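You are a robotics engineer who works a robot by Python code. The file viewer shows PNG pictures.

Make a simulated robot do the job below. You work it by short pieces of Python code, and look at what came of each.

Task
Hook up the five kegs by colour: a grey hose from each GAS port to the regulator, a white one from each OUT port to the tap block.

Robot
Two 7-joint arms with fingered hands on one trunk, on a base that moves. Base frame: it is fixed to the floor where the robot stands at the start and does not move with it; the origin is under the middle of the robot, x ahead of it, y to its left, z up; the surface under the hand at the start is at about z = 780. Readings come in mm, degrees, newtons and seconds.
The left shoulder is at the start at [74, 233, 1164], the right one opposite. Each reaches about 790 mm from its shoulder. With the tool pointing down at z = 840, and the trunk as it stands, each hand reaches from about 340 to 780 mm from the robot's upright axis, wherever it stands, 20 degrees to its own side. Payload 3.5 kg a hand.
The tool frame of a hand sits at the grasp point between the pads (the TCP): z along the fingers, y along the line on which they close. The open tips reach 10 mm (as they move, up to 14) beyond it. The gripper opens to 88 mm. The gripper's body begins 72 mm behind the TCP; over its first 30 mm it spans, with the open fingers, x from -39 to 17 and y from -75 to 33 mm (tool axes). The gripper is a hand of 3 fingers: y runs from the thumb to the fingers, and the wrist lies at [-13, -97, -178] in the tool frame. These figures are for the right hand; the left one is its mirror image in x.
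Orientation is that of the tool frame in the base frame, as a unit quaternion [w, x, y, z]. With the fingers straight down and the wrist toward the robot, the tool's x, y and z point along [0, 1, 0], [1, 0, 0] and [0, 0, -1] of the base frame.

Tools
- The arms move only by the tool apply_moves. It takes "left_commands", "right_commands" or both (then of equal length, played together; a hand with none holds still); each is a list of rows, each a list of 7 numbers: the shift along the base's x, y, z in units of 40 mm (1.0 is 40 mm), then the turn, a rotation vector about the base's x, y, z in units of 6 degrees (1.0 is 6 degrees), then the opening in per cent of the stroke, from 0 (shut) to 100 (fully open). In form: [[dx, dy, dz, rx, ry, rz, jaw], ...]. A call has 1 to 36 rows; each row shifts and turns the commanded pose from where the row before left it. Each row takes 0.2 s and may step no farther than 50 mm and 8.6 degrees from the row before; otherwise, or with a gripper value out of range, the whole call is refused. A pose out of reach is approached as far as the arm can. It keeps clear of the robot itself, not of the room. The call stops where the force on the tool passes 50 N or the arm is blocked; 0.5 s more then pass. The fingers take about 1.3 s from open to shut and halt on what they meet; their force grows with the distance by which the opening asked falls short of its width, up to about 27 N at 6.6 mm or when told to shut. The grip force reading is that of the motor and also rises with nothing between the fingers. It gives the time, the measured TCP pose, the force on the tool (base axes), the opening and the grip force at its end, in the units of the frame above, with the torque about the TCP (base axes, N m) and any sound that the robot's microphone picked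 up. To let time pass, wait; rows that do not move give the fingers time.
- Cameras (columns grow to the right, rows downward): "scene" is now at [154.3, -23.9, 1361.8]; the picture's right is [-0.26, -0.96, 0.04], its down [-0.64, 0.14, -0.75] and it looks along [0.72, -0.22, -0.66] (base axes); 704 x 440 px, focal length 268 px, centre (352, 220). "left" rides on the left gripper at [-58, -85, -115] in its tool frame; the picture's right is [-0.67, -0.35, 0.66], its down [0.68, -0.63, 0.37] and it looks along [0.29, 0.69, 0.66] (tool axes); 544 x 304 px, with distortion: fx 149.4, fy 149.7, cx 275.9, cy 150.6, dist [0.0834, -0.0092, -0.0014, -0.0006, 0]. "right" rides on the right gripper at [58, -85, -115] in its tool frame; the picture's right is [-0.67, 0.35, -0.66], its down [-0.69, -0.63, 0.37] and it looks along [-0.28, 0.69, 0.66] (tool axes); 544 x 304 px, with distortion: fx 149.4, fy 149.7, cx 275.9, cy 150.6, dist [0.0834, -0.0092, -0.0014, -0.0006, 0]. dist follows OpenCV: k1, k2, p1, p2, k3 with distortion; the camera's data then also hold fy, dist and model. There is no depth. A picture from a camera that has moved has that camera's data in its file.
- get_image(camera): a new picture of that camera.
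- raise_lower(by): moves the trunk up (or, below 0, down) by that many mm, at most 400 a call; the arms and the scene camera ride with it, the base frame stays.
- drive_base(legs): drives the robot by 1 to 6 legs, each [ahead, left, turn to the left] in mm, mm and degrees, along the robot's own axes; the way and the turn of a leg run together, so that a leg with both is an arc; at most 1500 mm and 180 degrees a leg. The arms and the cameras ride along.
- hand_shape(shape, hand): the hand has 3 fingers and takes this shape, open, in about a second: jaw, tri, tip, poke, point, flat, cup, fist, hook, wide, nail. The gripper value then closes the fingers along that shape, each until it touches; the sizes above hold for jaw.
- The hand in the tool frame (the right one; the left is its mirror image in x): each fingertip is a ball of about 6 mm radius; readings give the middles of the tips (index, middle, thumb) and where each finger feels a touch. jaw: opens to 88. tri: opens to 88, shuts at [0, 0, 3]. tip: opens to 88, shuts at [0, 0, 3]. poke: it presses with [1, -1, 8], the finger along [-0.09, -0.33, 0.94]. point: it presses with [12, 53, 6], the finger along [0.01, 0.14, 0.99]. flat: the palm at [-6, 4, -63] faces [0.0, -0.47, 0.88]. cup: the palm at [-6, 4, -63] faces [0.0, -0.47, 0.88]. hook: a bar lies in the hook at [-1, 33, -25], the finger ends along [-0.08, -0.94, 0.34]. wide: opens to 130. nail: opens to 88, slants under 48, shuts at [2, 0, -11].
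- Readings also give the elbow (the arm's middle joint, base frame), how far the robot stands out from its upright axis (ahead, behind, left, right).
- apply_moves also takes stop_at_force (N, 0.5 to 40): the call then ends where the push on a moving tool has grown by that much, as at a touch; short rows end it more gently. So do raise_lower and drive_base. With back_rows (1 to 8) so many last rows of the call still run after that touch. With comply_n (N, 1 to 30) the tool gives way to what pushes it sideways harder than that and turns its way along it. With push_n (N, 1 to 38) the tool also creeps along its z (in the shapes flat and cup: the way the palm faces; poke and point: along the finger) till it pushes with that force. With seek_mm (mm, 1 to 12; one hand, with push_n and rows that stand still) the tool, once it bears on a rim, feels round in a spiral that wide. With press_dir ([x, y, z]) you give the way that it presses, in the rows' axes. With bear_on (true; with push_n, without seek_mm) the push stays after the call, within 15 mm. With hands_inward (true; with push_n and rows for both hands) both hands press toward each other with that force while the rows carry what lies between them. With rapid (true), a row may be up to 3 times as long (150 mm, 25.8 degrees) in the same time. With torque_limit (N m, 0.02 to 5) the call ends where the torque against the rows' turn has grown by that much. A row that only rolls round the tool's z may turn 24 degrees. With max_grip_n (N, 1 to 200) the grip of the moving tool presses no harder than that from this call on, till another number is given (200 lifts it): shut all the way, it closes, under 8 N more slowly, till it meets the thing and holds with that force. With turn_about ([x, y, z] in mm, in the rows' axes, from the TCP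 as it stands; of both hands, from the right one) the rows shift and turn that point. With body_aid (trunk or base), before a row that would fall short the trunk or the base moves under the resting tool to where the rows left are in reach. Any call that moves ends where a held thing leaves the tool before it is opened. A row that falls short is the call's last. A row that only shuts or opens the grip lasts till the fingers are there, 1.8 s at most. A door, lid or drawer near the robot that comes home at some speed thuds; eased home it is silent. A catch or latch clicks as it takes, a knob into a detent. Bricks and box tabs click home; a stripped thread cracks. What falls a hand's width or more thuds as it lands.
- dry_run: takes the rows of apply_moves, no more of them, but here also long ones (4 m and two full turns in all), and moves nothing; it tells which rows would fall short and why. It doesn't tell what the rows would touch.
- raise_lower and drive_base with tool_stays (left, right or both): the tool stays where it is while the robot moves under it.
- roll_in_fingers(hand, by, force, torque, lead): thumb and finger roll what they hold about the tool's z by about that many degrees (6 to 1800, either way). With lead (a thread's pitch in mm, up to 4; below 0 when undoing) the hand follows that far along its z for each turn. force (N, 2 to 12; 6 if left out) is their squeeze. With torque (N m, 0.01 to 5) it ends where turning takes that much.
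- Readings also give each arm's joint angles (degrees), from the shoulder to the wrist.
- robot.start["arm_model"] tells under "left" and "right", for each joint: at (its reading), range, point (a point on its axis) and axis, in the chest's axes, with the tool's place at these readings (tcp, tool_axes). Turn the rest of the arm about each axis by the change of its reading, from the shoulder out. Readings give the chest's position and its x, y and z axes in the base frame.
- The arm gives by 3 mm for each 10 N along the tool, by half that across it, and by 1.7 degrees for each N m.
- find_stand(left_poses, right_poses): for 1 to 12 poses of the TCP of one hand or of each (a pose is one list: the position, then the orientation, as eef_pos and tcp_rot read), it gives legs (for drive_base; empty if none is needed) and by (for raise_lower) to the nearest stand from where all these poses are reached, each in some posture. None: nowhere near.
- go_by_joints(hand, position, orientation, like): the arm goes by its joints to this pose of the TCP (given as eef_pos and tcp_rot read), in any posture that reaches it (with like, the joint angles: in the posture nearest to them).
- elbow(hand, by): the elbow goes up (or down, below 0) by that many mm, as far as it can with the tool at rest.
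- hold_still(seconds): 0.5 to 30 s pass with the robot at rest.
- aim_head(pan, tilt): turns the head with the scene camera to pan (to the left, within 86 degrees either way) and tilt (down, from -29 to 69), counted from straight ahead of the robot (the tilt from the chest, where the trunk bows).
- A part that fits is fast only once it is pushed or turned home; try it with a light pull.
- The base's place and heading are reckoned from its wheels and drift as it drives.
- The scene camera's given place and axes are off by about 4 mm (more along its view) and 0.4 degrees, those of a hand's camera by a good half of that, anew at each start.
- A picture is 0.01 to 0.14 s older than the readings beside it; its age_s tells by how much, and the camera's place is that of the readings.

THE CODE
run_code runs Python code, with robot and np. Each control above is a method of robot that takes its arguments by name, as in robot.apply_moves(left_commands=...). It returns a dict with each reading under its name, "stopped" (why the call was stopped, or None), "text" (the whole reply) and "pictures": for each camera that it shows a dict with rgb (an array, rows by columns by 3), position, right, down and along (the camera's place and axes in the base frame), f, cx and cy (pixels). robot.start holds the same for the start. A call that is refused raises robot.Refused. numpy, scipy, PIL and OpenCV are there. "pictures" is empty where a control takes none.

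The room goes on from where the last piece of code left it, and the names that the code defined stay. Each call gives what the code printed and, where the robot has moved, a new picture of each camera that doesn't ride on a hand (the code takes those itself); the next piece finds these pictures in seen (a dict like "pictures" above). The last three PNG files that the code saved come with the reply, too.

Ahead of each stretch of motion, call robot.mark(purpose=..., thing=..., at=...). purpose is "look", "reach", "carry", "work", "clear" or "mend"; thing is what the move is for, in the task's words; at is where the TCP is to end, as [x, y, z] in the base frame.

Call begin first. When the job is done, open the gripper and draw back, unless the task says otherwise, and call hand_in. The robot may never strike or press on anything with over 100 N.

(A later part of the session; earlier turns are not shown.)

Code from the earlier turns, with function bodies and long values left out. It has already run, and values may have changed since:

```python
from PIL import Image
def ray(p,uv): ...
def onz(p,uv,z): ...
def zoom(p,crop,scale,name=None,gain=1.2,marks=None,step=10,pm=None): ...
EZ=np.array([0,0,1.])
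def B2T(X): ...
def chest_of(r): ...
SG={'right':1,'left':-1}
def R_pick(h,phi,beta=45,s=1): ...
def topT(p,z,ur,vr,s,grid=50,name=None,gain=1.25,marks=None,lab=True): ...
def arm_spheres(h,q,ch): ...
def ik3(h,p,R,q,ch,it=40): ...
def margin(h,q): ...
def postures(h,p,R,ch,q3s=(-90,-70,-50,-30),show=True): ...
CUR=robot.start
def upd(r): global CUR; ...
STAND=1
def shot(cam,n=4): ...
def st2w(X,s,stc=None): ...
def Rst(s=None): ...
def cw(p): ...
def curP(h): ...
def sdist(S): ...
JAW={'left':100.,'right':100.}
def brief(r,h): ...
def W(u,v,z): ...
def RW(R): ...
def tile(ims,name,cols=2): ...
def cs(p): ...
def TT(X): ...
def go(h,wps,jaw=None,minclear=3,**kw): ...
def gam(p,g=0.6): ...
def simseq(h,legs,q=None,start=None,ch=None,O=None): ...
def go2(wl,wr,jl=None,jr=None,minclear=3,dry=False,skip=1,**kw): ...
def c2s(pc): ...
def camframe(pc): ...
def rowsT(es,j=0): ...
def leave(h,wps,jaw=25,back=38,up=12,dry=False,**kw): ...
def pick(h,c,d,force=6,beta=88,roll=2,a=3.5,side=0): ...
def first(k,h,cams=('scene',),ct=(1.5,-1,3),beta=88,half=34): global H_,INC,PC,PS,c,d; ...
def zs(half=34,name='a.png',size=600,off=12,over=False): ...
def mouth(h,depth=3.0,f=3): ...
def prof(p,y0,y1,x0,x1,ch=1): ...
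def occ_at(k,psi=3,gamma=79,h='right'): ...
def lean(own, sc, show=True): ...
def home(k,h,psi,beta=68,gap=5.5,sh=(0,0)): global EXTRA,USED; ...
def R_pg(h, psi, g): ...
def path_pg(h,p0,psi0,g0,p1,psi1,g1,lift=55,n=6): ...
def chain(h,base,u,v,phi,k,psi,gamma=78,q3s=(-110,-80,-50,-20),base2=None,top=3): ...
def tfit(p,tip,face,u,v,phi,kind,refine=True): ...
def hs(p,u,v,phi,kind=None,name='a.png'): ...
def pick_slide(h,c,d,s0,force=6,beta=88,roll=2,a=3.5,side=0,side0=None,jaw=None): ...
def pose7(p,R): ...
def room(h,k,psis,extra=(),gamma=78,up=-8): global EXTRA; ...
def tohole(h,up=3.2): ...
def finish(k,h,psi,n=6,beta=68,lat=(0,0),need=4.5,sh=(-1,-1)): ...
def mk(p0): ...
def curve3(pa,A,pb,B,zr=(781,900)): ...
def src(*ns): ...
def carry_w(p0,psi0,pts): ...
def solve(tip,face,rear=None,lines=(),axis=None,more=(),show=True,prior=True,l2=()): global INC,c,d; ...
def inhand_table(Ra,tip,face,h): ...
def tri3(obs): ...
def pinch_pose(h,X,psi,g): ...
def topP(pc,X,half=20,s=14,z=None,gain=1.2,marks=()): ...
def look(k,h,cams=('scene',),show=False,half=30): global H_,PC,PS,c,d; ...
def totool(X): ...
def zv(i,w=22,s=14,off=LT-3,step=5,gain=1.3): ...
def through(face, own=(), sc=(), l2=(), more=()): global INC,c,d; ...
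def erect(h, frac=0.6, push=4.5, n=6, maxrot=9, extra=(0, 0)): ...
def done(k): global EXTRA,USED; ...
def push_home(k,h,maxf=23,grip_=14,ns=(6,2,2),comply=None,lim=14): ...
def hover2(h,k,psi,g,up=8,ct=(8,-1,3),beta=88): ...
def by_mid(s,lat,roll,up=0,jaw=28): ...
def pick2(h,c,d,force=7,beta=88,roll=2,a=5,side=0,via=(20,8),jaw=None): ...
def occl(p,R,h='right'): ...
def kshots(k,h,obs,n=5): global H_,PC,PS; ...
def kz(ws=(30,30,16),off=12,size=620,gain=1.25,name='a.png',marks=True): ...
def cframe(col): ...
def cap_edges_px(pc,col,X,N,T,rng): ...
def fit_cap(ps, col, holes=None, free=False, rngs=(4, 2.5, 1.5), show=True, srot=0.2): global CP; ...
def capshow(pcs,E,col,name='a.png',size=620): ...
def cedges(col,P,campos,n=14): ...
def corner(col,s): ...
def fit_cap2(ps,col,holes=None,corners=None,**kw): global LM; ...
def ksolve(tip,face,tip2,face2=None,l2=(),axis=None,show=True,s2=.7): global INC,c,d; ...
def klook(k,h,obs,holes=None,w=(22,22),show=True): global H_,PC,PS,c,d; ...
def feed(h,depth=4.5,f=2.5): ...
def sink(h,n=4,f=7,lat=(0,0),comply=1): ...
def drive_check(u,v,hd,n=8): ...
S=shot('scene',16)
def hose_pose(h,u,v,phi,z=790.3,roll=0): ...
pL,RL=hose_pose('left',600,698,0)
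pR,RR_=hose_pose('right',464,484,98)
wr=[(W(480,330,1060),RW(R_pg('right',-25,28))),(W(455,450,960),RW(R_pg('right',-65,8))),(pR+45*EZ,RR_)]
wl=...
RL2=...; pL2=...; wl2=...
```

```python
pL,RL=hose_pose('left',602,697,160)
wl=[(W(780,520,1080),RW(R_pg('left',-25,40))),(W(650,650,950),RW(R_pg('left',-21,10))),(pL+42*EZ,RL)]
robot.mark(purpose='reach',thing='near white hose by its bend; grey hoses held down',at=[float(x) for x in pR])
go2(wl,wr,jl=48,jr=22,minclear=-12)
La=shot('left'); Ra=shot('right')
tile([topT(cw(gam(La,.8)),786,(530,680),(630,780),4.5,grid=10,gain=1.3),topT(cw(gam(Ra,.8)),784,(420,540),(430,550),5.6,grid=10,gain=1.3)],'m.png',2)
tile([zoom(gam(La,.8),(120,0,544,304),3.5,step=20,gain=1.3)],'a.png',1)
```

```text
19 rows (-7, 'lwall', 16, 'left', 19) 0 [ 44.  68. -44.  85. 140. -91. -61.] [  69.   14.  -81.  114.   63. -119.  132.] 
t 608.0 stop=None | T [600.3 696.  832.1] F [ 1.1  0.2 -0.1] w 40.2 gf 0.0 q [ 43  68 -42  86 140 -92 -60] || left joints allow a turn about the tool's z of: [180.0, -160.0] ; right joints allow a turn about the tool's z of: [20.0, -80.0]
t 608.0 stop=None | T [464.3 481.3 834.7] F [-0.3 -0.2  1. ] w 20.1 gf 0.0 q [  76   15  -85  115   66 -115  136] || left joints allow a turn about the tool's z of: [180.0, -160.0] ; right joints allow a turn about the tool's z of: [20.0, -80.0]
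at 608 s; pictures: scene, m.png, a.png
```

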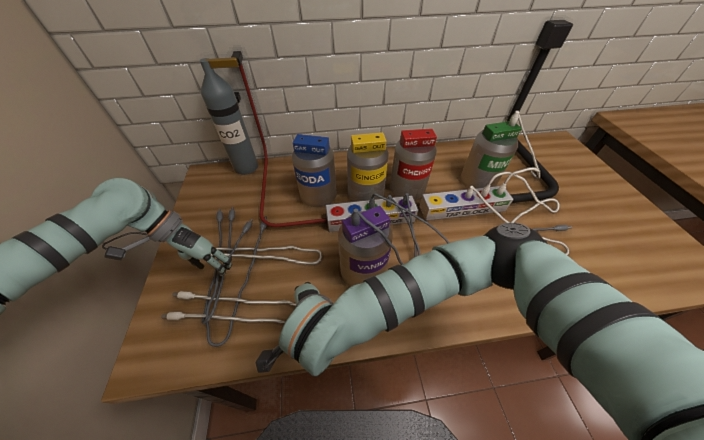

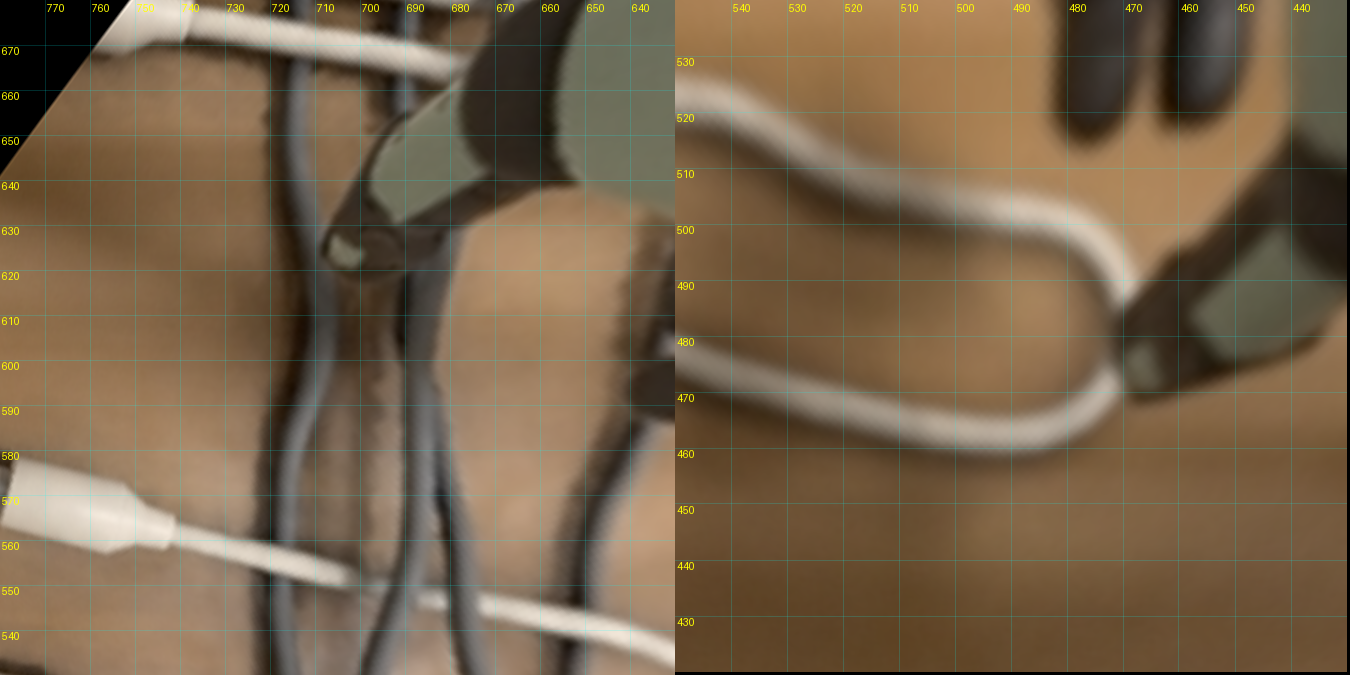

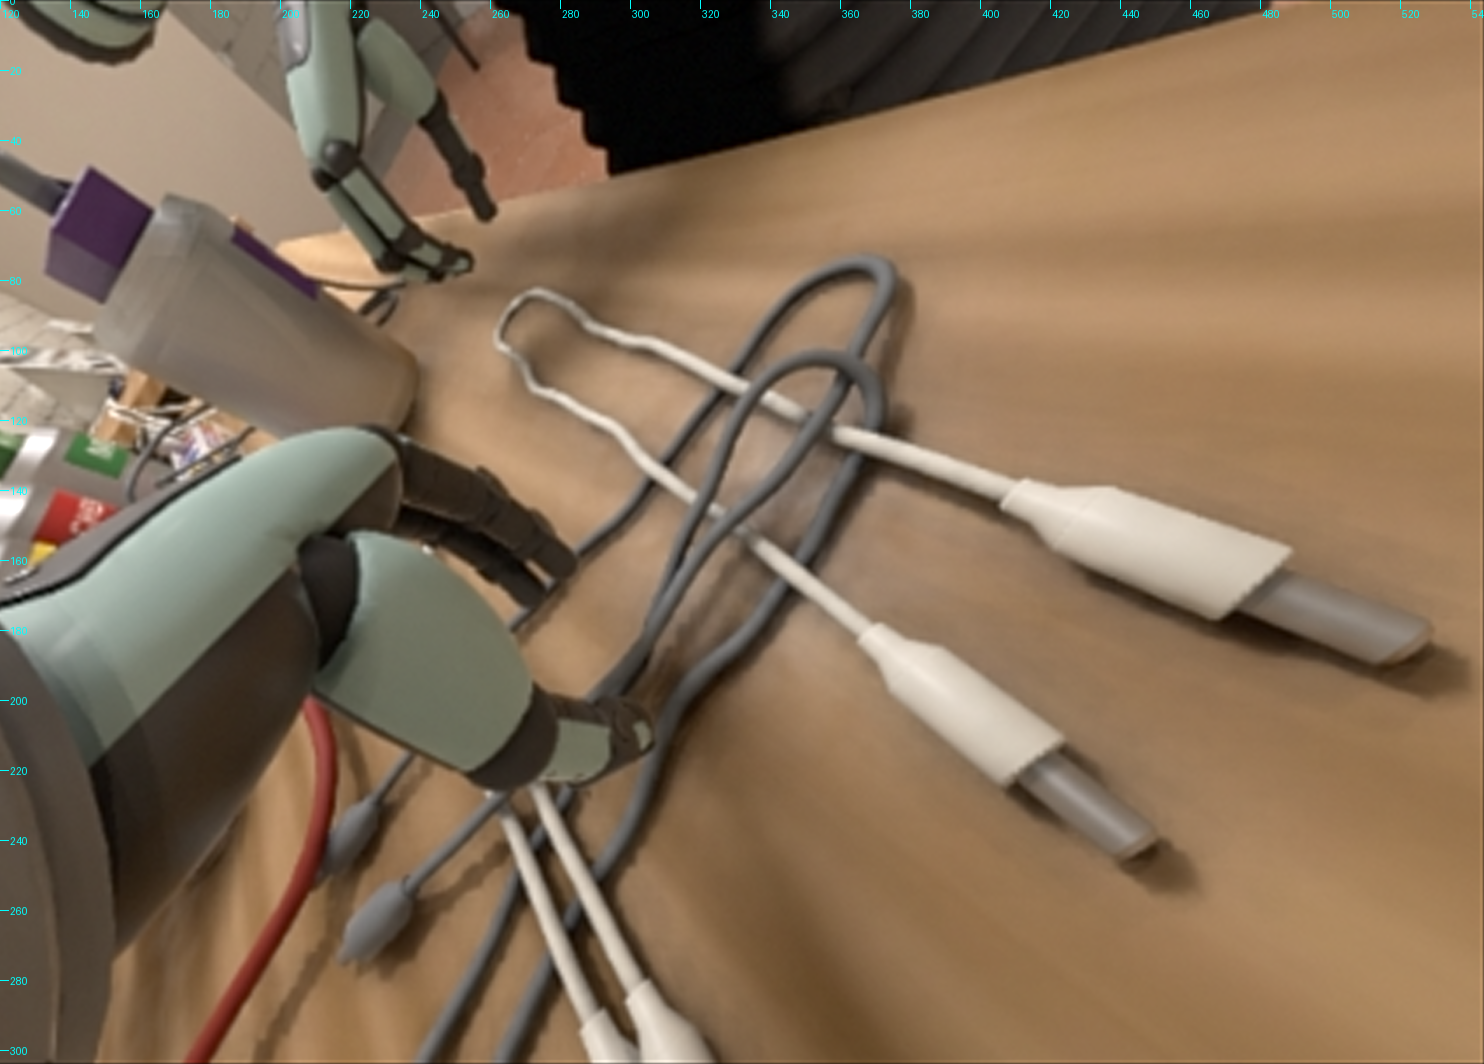

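```python
pL,RL=hose_pose('left',603,700,160,z=792.5); pR,RR_=hose_pose('right',463.5,493,94)
go2([(pL+15*EZ,RL),(pL,RL)],[(pR+20*EZ,RR_),(pR+6*EZ,RR_)],vmax=14,minclear=-99)
h='right'
go(h,[(pR-5*EZ,RR_)],vmax=2.5,stop_at_force=2.5,smooth=0,minclear=-99,check=False); print(B2T(curP(h)[0]-pR))
r=upd(robot.apply_moves(left_commands=[[0,0,0,0,0,0,0]]*7,right_commands=[[0,0,0,0,0,0,0]]*7,max_grip_n=11)); JAW['left']=JAW['right']=0; brief(r,'left'); brief(r,'right'); print(CUR['left_fingertips'],CUR['right_fingertips'])
La=shot('left'); Ra=shot('right')
tile([zoom(gam(La,.8),(220,80,400,260),4,step=20,gain=1.3),zoom(gam(Ra,.8),(200,120,320,240),6,step=20,gain=1.3)],'a.png',2)
```

```text
5 rows (-6, 'lwall', 16, 'left', 1) 0 [ 41.  64. -43.  79. 136. -90. -65.] [  72.   11.  -89.  107.   61. -113.  138.] 
t 609.5 stop=None | T [604.5 700.2 794.3] F [ 0.1 -0.6  0.6] w 40.4 gf 0.0 q [ 41  64 -43  80 136 -90 -64] || left joints allow a turn about the tool's z of: [170.0, -60.0] ; right joints allow a turn about the tool's z of: [30.0, -80.0]
t 609.5 stop=None | T [463.6 494.8 797.4] F [-0.2  0.9 -0.3] w 20.1 gf 0.1 q [  72   11  -89  108   61 -114  139] || left joints allow a turn about the tool's z of: [170.0, -60.0] ; right joints allow a turn about the tool's z of: [30.0, -80.0]
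t 611.1 stop=stopped in row 6 (right hand): the force on the tool changed by as much as was asked; the commanded pose now lies on the row's line, as far along as the tool got | T [463.1 492.5 789.4] F [ 0.6  0.4 -0.1] w 19.8 gf 0.0 q [  71   11  -89  107   60 -113  138] || right joints allow a turn about the tool's z of: [30.0, -80.0] ; stopped in row 6 (right hand): the force on the tool changed by as much as was asked; the commanded pose now lies on the row's line, as far along as the tool got
[-0.42 -0.49 -0.9 ]
t 613.5 stop=None | T [604.4 699.8 794.8] F [ 0.9 -0.3 -0.5] w 0.0 gf 11.1 q [ 41  64 -43  80 136 -90 -64] || left_mean force: [-0.21, -0.19, 0.28] ; right_mean force: [0.2, -0.62, 3.75] ; left joints allow a turn about the tool's z of: [170.0, -180.0] ; right joints allow a turn about the tool's z of: [30.0, -80.0]
t 613.5 stop=None | T [464.6 492.3 792.5] F [-0.1 -1.8  6.7] w 0.0 gf 11.4 q [  72   11  -89  107   60 -113  138] || left_mean force: [-0.21, -0.19, 0.28] ; right_mean force: [0.2, -0.62, 3.75] ; left joints allow a turn about the tool's z of: [170.0, -180.0] ; right joints allow a turn about the tool's z of: [30.0, -80.0]
[[-5.4, 4.7, 3.0], [10.6, 1.9, 2.9], [-0.1, -12.5, 5.0]] [[7.9, 1.4, 2.7], [-8.0, 3.4, 5.1], [1.4, -6.5, 3.7]]
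at 615 s; pictures: scene, a.png
```

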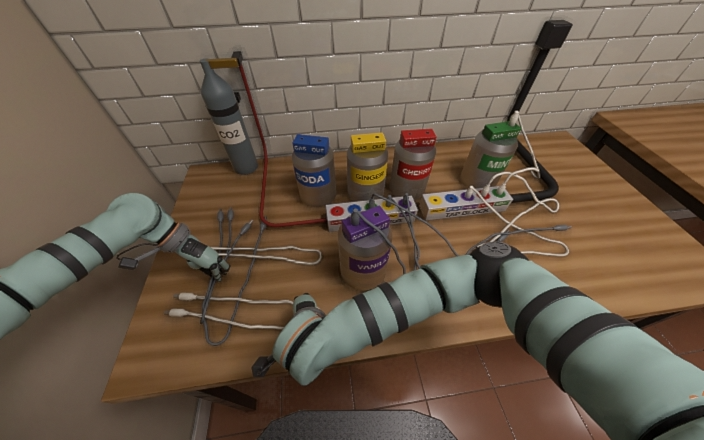

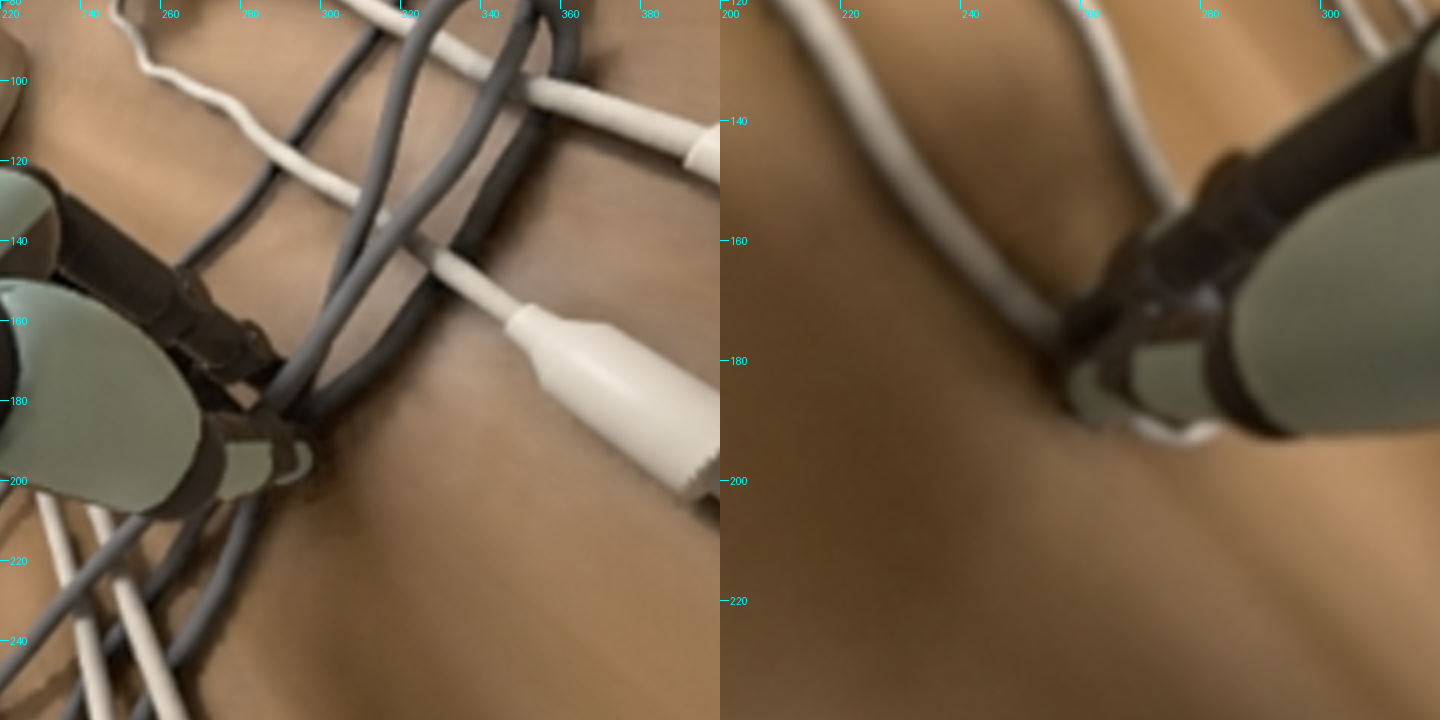

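```python
pp,RR=curP(h)
robot.mark(purpose='carry',thing='near white hose, drawn out of the pile',at=[float(x) for x in W(440,-200,800)])
go(h,[(pp+W(-1,-14,1)-W(0,0,0),RR),(pp+W(-5,-45,22)-W(0,0,0),RR)],vmax=12,minclear=-99,check=False); print(CUR['right_fingertips'])
La=shot('left'); Ra=shot('right')
tile([zoom(gam(La,.8),(220,40,440,260),3.3,step=20,gain=1.3),zoom(gam(Ra,.8),(180,100,340,260),4.5,step=20,gain=1.3)],'a.png',2)
```

```text
t 617.1 stop=None | T [458.6 448.8 811.9] F [ 0.1  0.7 -0.6] w 0.0 gf 11.4 q [  71   20  -88  118   62 -116  140] || right joints allow a turn about the tool's z of: [20.0, -80.0]
[[5.5, -3.1, 2.5], [-8.0, 3.4, 5.1], [0.5, -2.9, 3.3]]
at 619 s; pictures: scene, a.png
```

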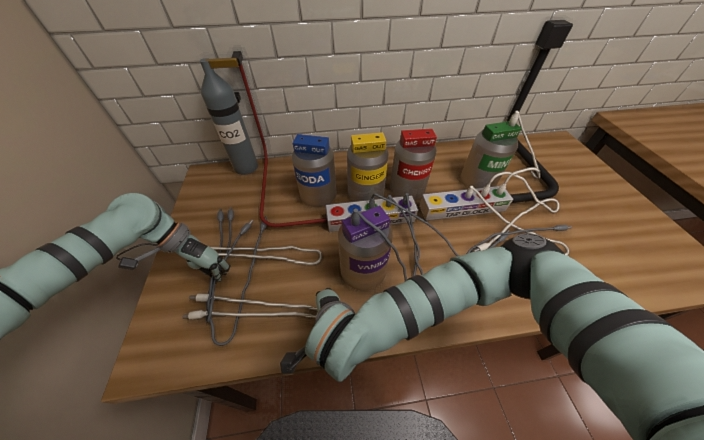

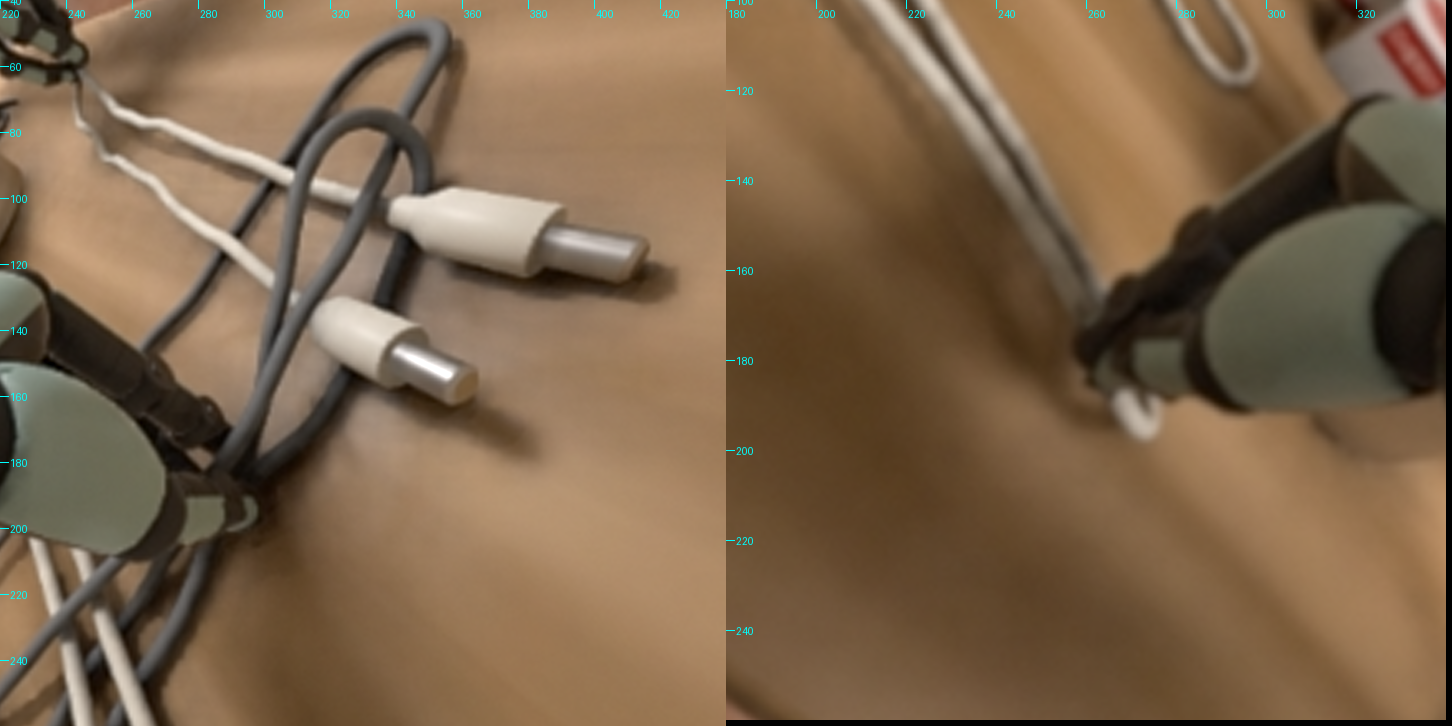

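```python
pp,RR=curP(h)
go(h,[(W(440,340,845),RR)],vmax=13,minclear=-99); print(CUR['right_fingertips'],B2T(CUR['left_force']))
La=shot('left'); S=shot('scene')
tile([zoom(gam(La,.8),(200,20,420,240),3.3,step=20,gain=1.3),zoom(gam(S,.8),(170,200,390,380),4,step=20,gain=1.2)],'a.png',2)
```

```text
t 624.2 stop=None | T [440.1 340.1 845.2] F [ 0.5 -0.2  0.7] w 0.0 gf 10.7 q [  71   42  -88  138   61 -113  137] || right joints allow a turn about the tool's z of: [20.0, -70.0]
[[4.8, -1.8, 1.9], [-9.0, 1.6, 3.5], [-2.1, 0.5, 1.8]] [-0.36  0.4   0.4 ]
at 626 s; pictures: scene, a.png
```

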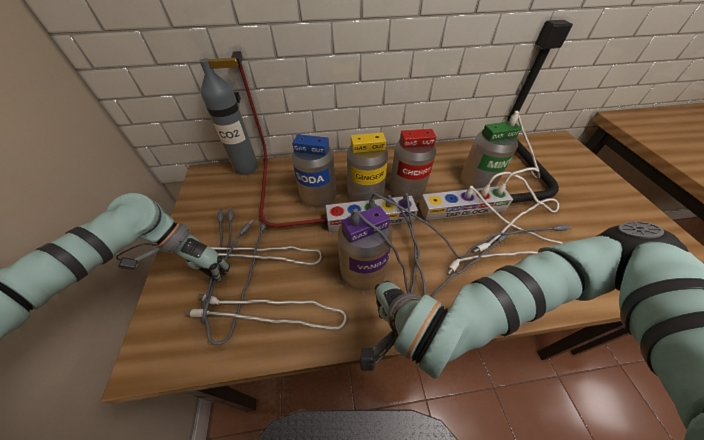

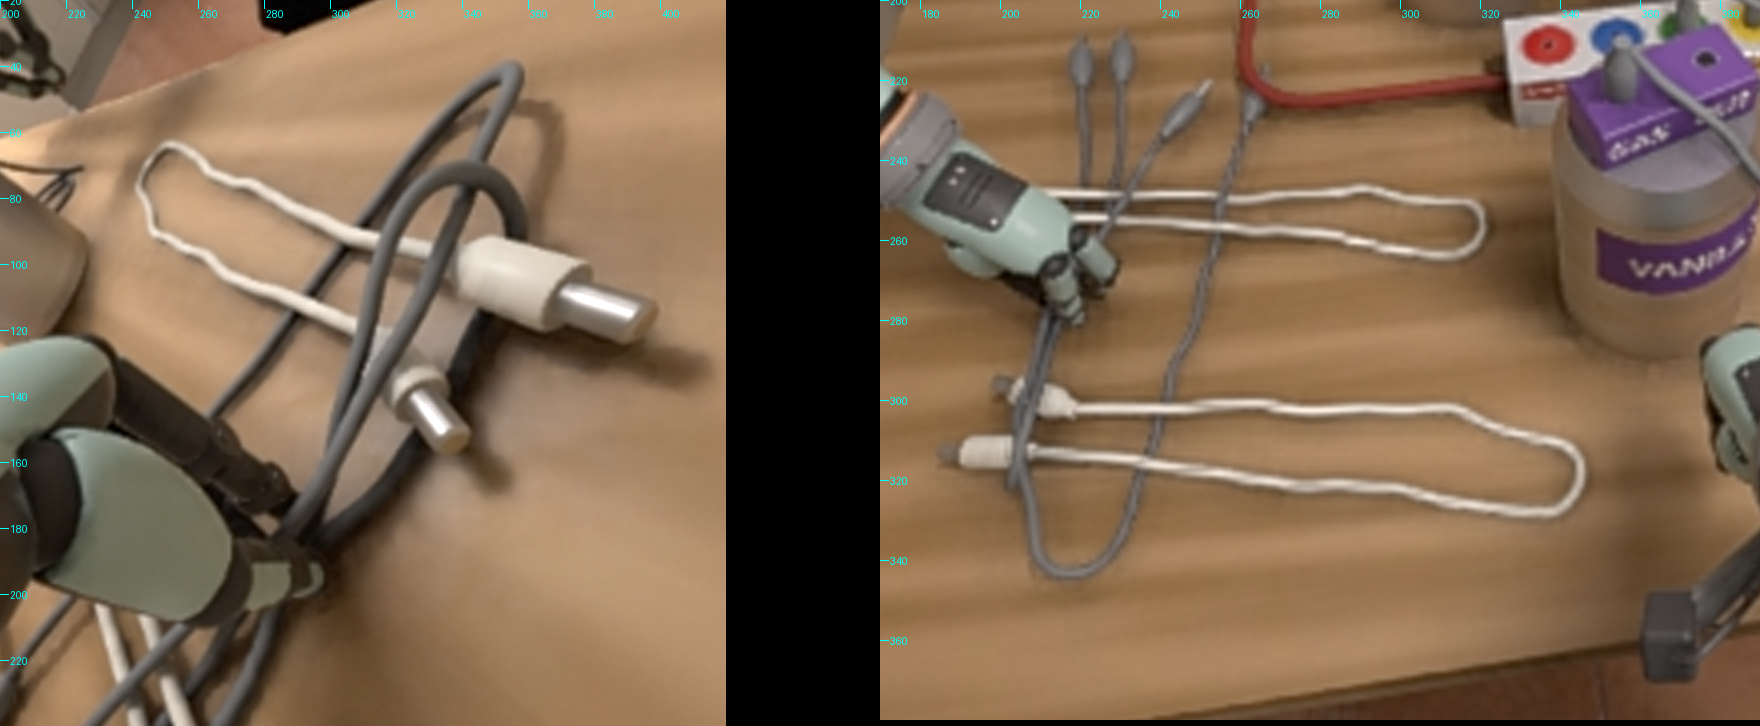

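```python
Ra=shot('right')
tile([topT(cw(gam(S,.8)),784,(360,560),(220,520),3,grid=20,gain=1.2),topT(cw(gam(Ra,.8)),784,(360,560),(220,520),3,grid=20,gain=1.3)],'m.png',2)
```

```text
at 629 s; pictures: m.png
```

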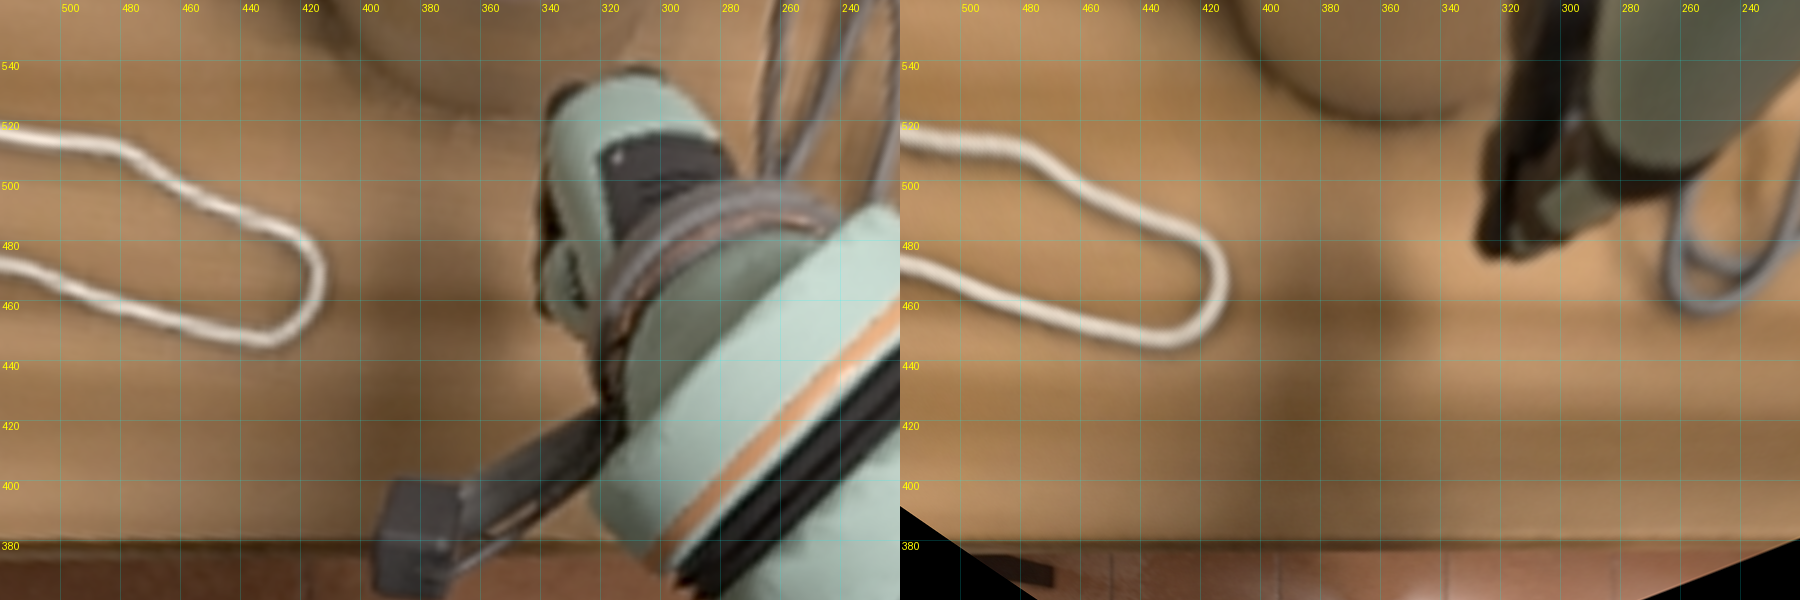

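```python
def hook_pose(h,u,v,phi,z=790.3,jaw=30,g=0):
    # the middle of the two fingertips at (u,v)
    R=RW(R_pick(h,phi,90+g)); return W(u,v,z-3)-R@np.array([-2*SG[h],6+.44*jaw,3.]),R
P0=hook_pose(h,465,432,155)
w0=[(P0[0]+W(-8,-20,45)-W(0,0,0),RW(R_pick(h,140,90))),(P0[0]+16*EZ,P0[1]),(P0[0]+6*EZ,P0[1])]
w1=[hook_pose(h,447,345,152)]
w2=[hook_pose(h,425,275,148),hook_pose(h,425,160,138),hook_pose(h,485,-30,120),hook_pose(h,495,-230,108,g=-10)]
simseq(h,[('pre',w0),('d',[P0]),('1',w1),('2',w2)])
robot.mark(purpose='mend',thing='near white hose: hook its bend again',at=[float(x) for x in P0[0]])
go(h,w0,jaw=30,vmax=25,minclear=-99)
go(h,[(P0[0]-5*EZ,P0[1])],vmax=2.5,stop_at_force=2.5,smooth=0,minclear=-99,check=False); dz=(curP(h)[0]-P0[0])[2]; print('dz',dz); assert dz<2.5
robot.mark(purpose='carry',thing='near white hose, drawn out of the pile',at=[float(x) for x in w2[-1][0]])
go(h,[(p_+dz*EZ,R_) for p_,R_ in w1],vmax=11,minclear=-99,check=False,push_n=2,press_dir=[0,0,-1]); print(B2T(CUR['left_force']))
La=shot('left'); S=shot('scene')
tile([zoom(gam(La,.8),(200,20,420,240),3.3,step=20,gain=1.3),zoom(gam(S,.8),(170,200,410,380),4,step=20,gain=1.2)],'a.png',2)
```

```text
pre 10 {'qend': array([ 80.,  40., -99., 118.,  49., -43.,  57.]), 'err': 0.0, 'marg': 7, 'clear': (27, 'table', 2)}
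d 2 {'qend': array([ 80.,  39., -99., 117.,  48., -42.,  56.]), 'err': 0.0, 'marg': 27, 'clear': (21, 'table', 0)}
1 4 {'qend': array([  76.,   56., -101.,  126.,   42.,  -37.,   53.]), 'err': 0.0, 'marg': 18, 'clear': (21, 'table', 0)}
2 16 {'qend': array([  54.,   62., -136.,    6.,   13.,   90.,   63.]), 'err': 0.022, 'marg': 2, 'clear': (21, 'table', 0)}
t 631.4 stop=None | T [455.9 416.  796.1] F [-0.   0.6 -0.3] w 25.5 gf 0.0 q [ 80  40 -98 118  48 -44  58] || right joints allow a turn about the tool's z of: [90.0, -20.0]
t 633.1 stop=stopped in row 6 (right hand): the force on the tool changed by as much as was asked; the commanded pose now lies on the row's line, as far along as the tool got | T [454.8 415.7 789.4] F [0.5 0.7 0.7] w 26.9 gf 0.1 q [ 80  39 -99 117  48 -43  56] || right_touch: [[8.4, 20.1, 9.5], -, [3.1, -22.8, 10.1]] ; right joints allow a turn about the tool's z of: [90.0, -20.0] ; stopped in row 6 (right hand): the force on the tool changed by as much as was asked; the commanded pose now lies on the row's line, as far along as the tool got
dz -0.8999999999999773
t 635.6 stop=None | T [435.2 328.1 791.2] F [-0.6  0.4  1.3] w 26.6 gf 0.2 q [  74   56 -100  127   41  -38   53] || right_touch: [[8.5, 20.0, 10.3], -, -] ; right joints allow a turn about the tool's z of: [120.0, -130.0]
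[-0.18 -0.39  0.8 ]
at 636 s; pictures: scene, a.png
```

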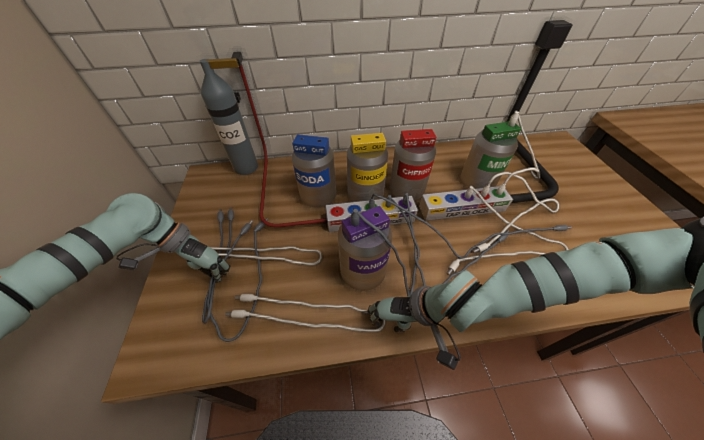

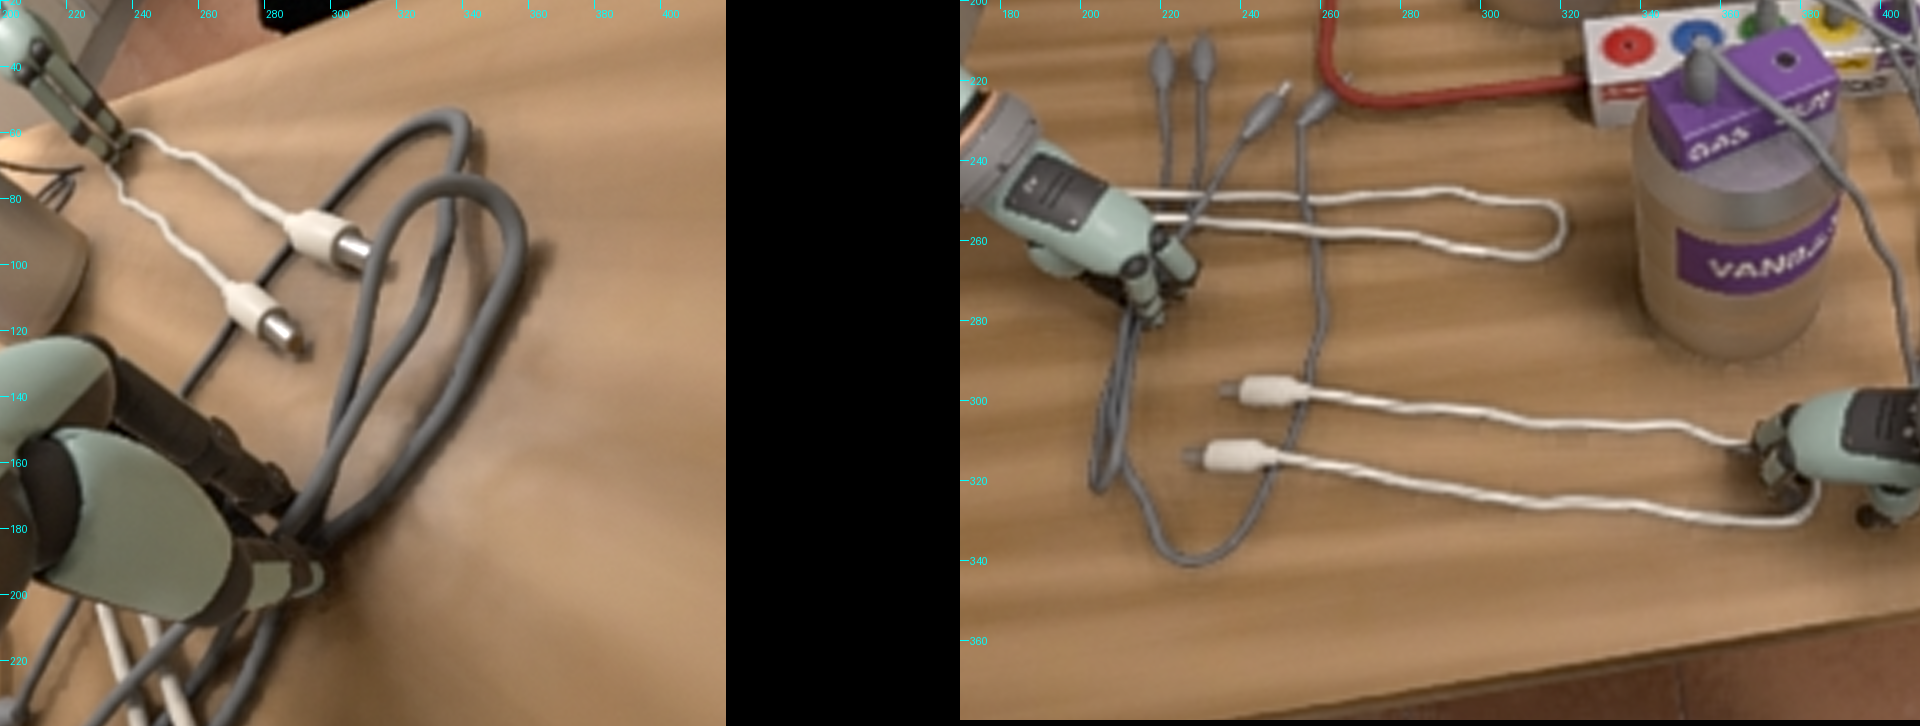

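```python
w2=[hook_pose(h,424,275,148),hook_pose(h,424,170,138)]
go(h,[(p_+.5*EZ,R_) for p_,R_ in w2],vmax=18,minclear=-99,push_n=2,press_dir=[0,0,-1]); print(B2T(CUR['left_force']))
S=shot('scene'); tile([zoom(gam(S,.8),(170,200,520,380),4.5,step=20,gain=1.2)],'a.png',1)
```

```text
t 638.4 stop=None | T [409.8 157.4 791.1] F [0.1 0.9 1.9] w 27.0 gf 0.0 q [  67   87 -104  129   35  -17   41] || right_touch: [[8.5, 21.0, 10.4], -, -] ; right joints allow a turn about the tool's z of: [100.0, -20.0]
[-0.63 -0.02  1.2 ]
at 638 s; pictures: scene, a.png
```

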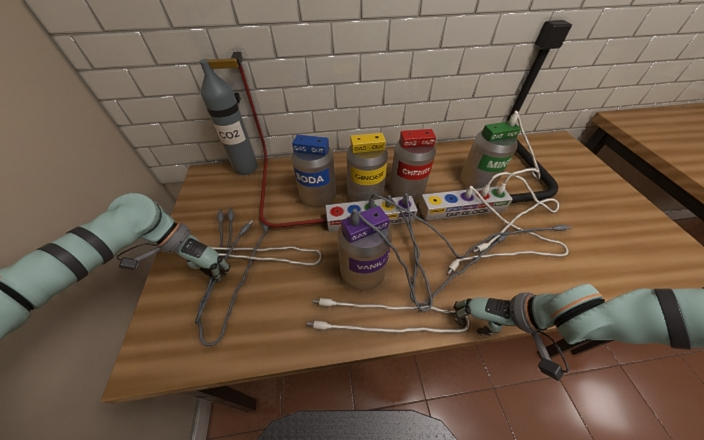

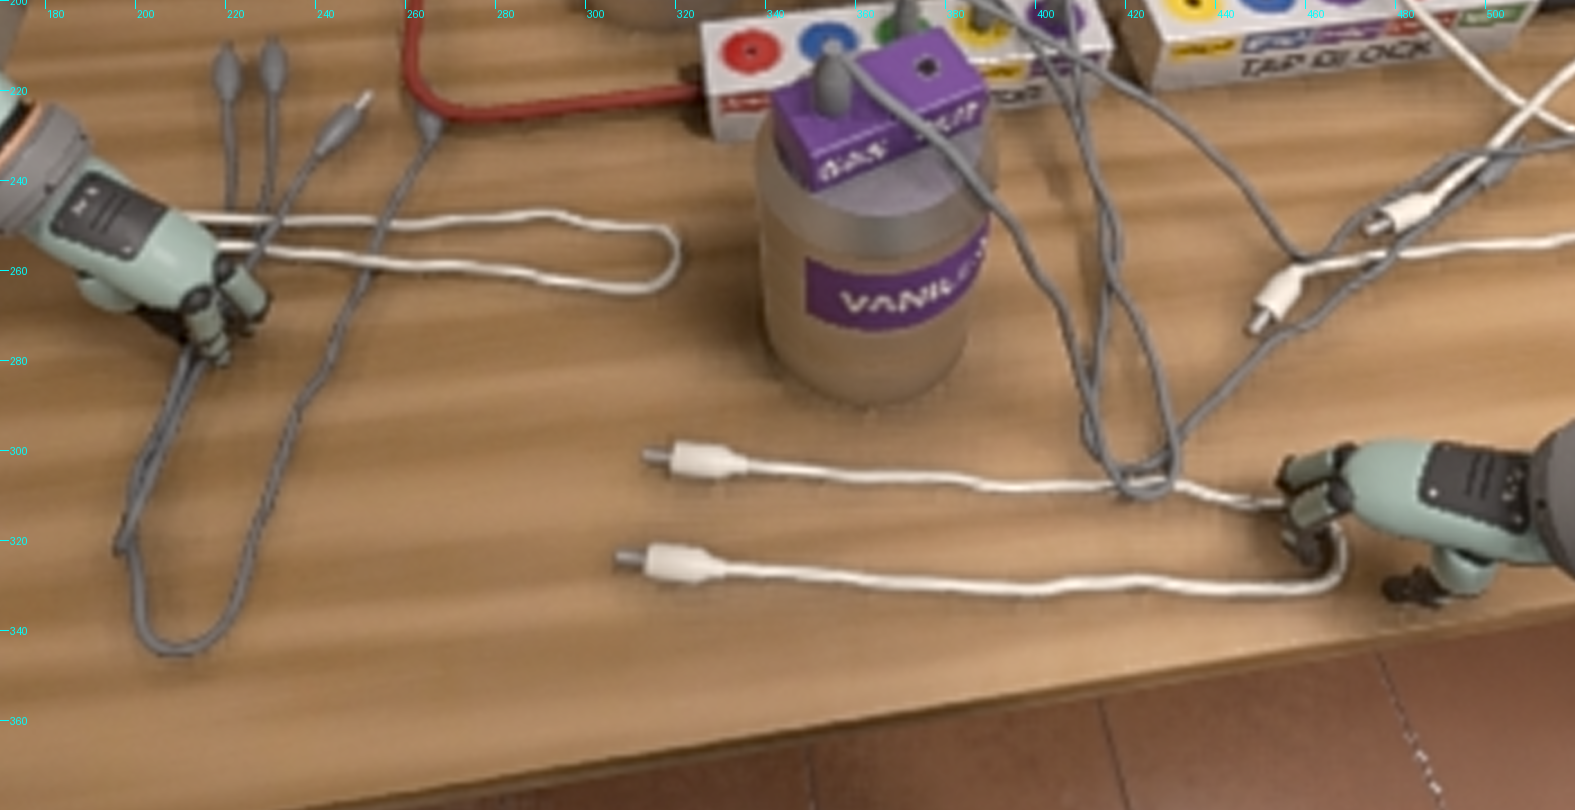

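```python
p=shot('scene'); topT(p,786,(370,900),(-320,860),1.6,name='a.png')
Image.fromarray(np.asarray(p['rgb']).astype(np.uint8)).resize((1408,880),Image.LANCZOS).save('b.png')
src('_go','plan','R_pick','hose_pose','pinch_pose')
```

```text
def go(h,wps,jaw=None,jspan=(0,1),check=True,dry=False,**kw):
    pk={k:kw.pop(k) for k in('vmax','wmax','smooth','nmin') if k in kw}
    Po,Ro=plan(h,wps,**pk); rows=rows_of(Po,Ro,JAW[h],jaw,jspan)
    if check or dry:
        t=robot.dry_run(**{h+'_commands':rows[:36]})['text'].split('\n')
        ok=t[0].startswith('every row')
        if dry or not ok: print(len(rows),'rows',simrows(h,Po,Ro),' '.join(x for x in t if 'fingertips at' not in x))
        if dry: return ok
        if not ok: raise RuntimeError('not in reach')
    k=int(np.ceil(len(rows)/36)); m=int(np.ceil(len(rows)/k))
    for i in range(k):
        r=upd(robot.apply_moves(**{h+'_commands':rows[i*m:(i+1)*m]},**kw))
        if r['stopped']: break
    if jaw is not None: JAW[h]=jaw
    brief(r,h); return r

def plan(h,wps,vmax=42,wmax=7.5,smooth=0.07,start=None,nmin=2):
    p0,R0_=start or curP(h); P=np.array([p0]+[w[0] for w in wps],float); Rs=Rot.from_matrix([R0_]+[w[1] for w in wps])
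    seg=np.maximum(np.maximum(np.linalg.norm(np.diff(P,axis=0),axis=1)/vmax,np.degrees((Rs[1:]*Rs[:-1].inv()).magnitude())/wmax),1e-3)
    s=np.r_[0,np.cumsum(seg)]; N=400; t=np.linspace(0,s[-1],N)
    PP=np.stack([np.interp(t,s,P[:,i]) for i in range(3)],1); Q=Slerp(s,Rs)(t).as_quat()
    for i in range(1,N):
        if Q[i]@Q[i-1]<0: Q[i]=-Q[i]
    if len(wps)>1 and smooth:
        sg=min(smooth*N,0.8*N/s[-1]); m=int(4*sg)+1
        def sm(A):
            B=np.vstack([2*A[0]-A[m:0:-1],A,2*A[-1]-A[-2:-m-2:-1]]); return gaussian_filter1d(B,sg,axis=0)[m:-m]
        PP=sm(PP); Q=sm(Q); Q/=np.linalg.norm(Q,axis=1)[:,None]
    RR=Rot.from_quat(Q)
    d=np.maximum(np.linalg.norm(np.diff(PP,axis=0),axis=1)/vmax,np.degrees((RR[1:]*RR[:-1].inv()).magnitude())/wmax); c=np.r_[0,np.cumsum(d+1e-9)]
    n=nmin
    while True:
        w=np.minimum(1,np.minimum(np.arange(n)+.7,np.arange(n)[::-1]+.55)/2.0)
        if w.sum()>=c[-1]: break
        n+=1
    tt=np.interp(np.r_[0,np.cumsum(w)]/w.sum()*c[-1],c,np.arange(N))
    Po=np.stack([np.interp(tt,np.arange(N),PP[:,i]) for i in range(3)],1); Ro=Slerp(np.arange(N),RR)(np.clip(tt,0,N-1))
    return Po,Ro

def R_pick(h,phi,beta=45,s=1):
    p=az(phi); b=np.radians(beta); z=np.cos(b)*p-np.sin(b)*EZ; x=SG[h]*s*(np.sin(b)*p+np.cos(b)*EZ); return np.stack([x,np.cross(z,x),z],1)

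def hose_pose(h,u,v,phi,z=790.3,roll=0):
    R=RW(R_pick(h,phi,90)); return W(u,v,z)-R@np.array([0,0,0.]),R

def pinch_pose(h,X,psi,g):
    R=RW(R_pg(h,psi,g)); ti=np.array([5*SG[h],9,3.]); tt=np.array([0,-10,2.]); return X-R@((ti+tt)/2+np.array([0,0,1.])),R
at 638 s; pictures: a.png, b.png
```

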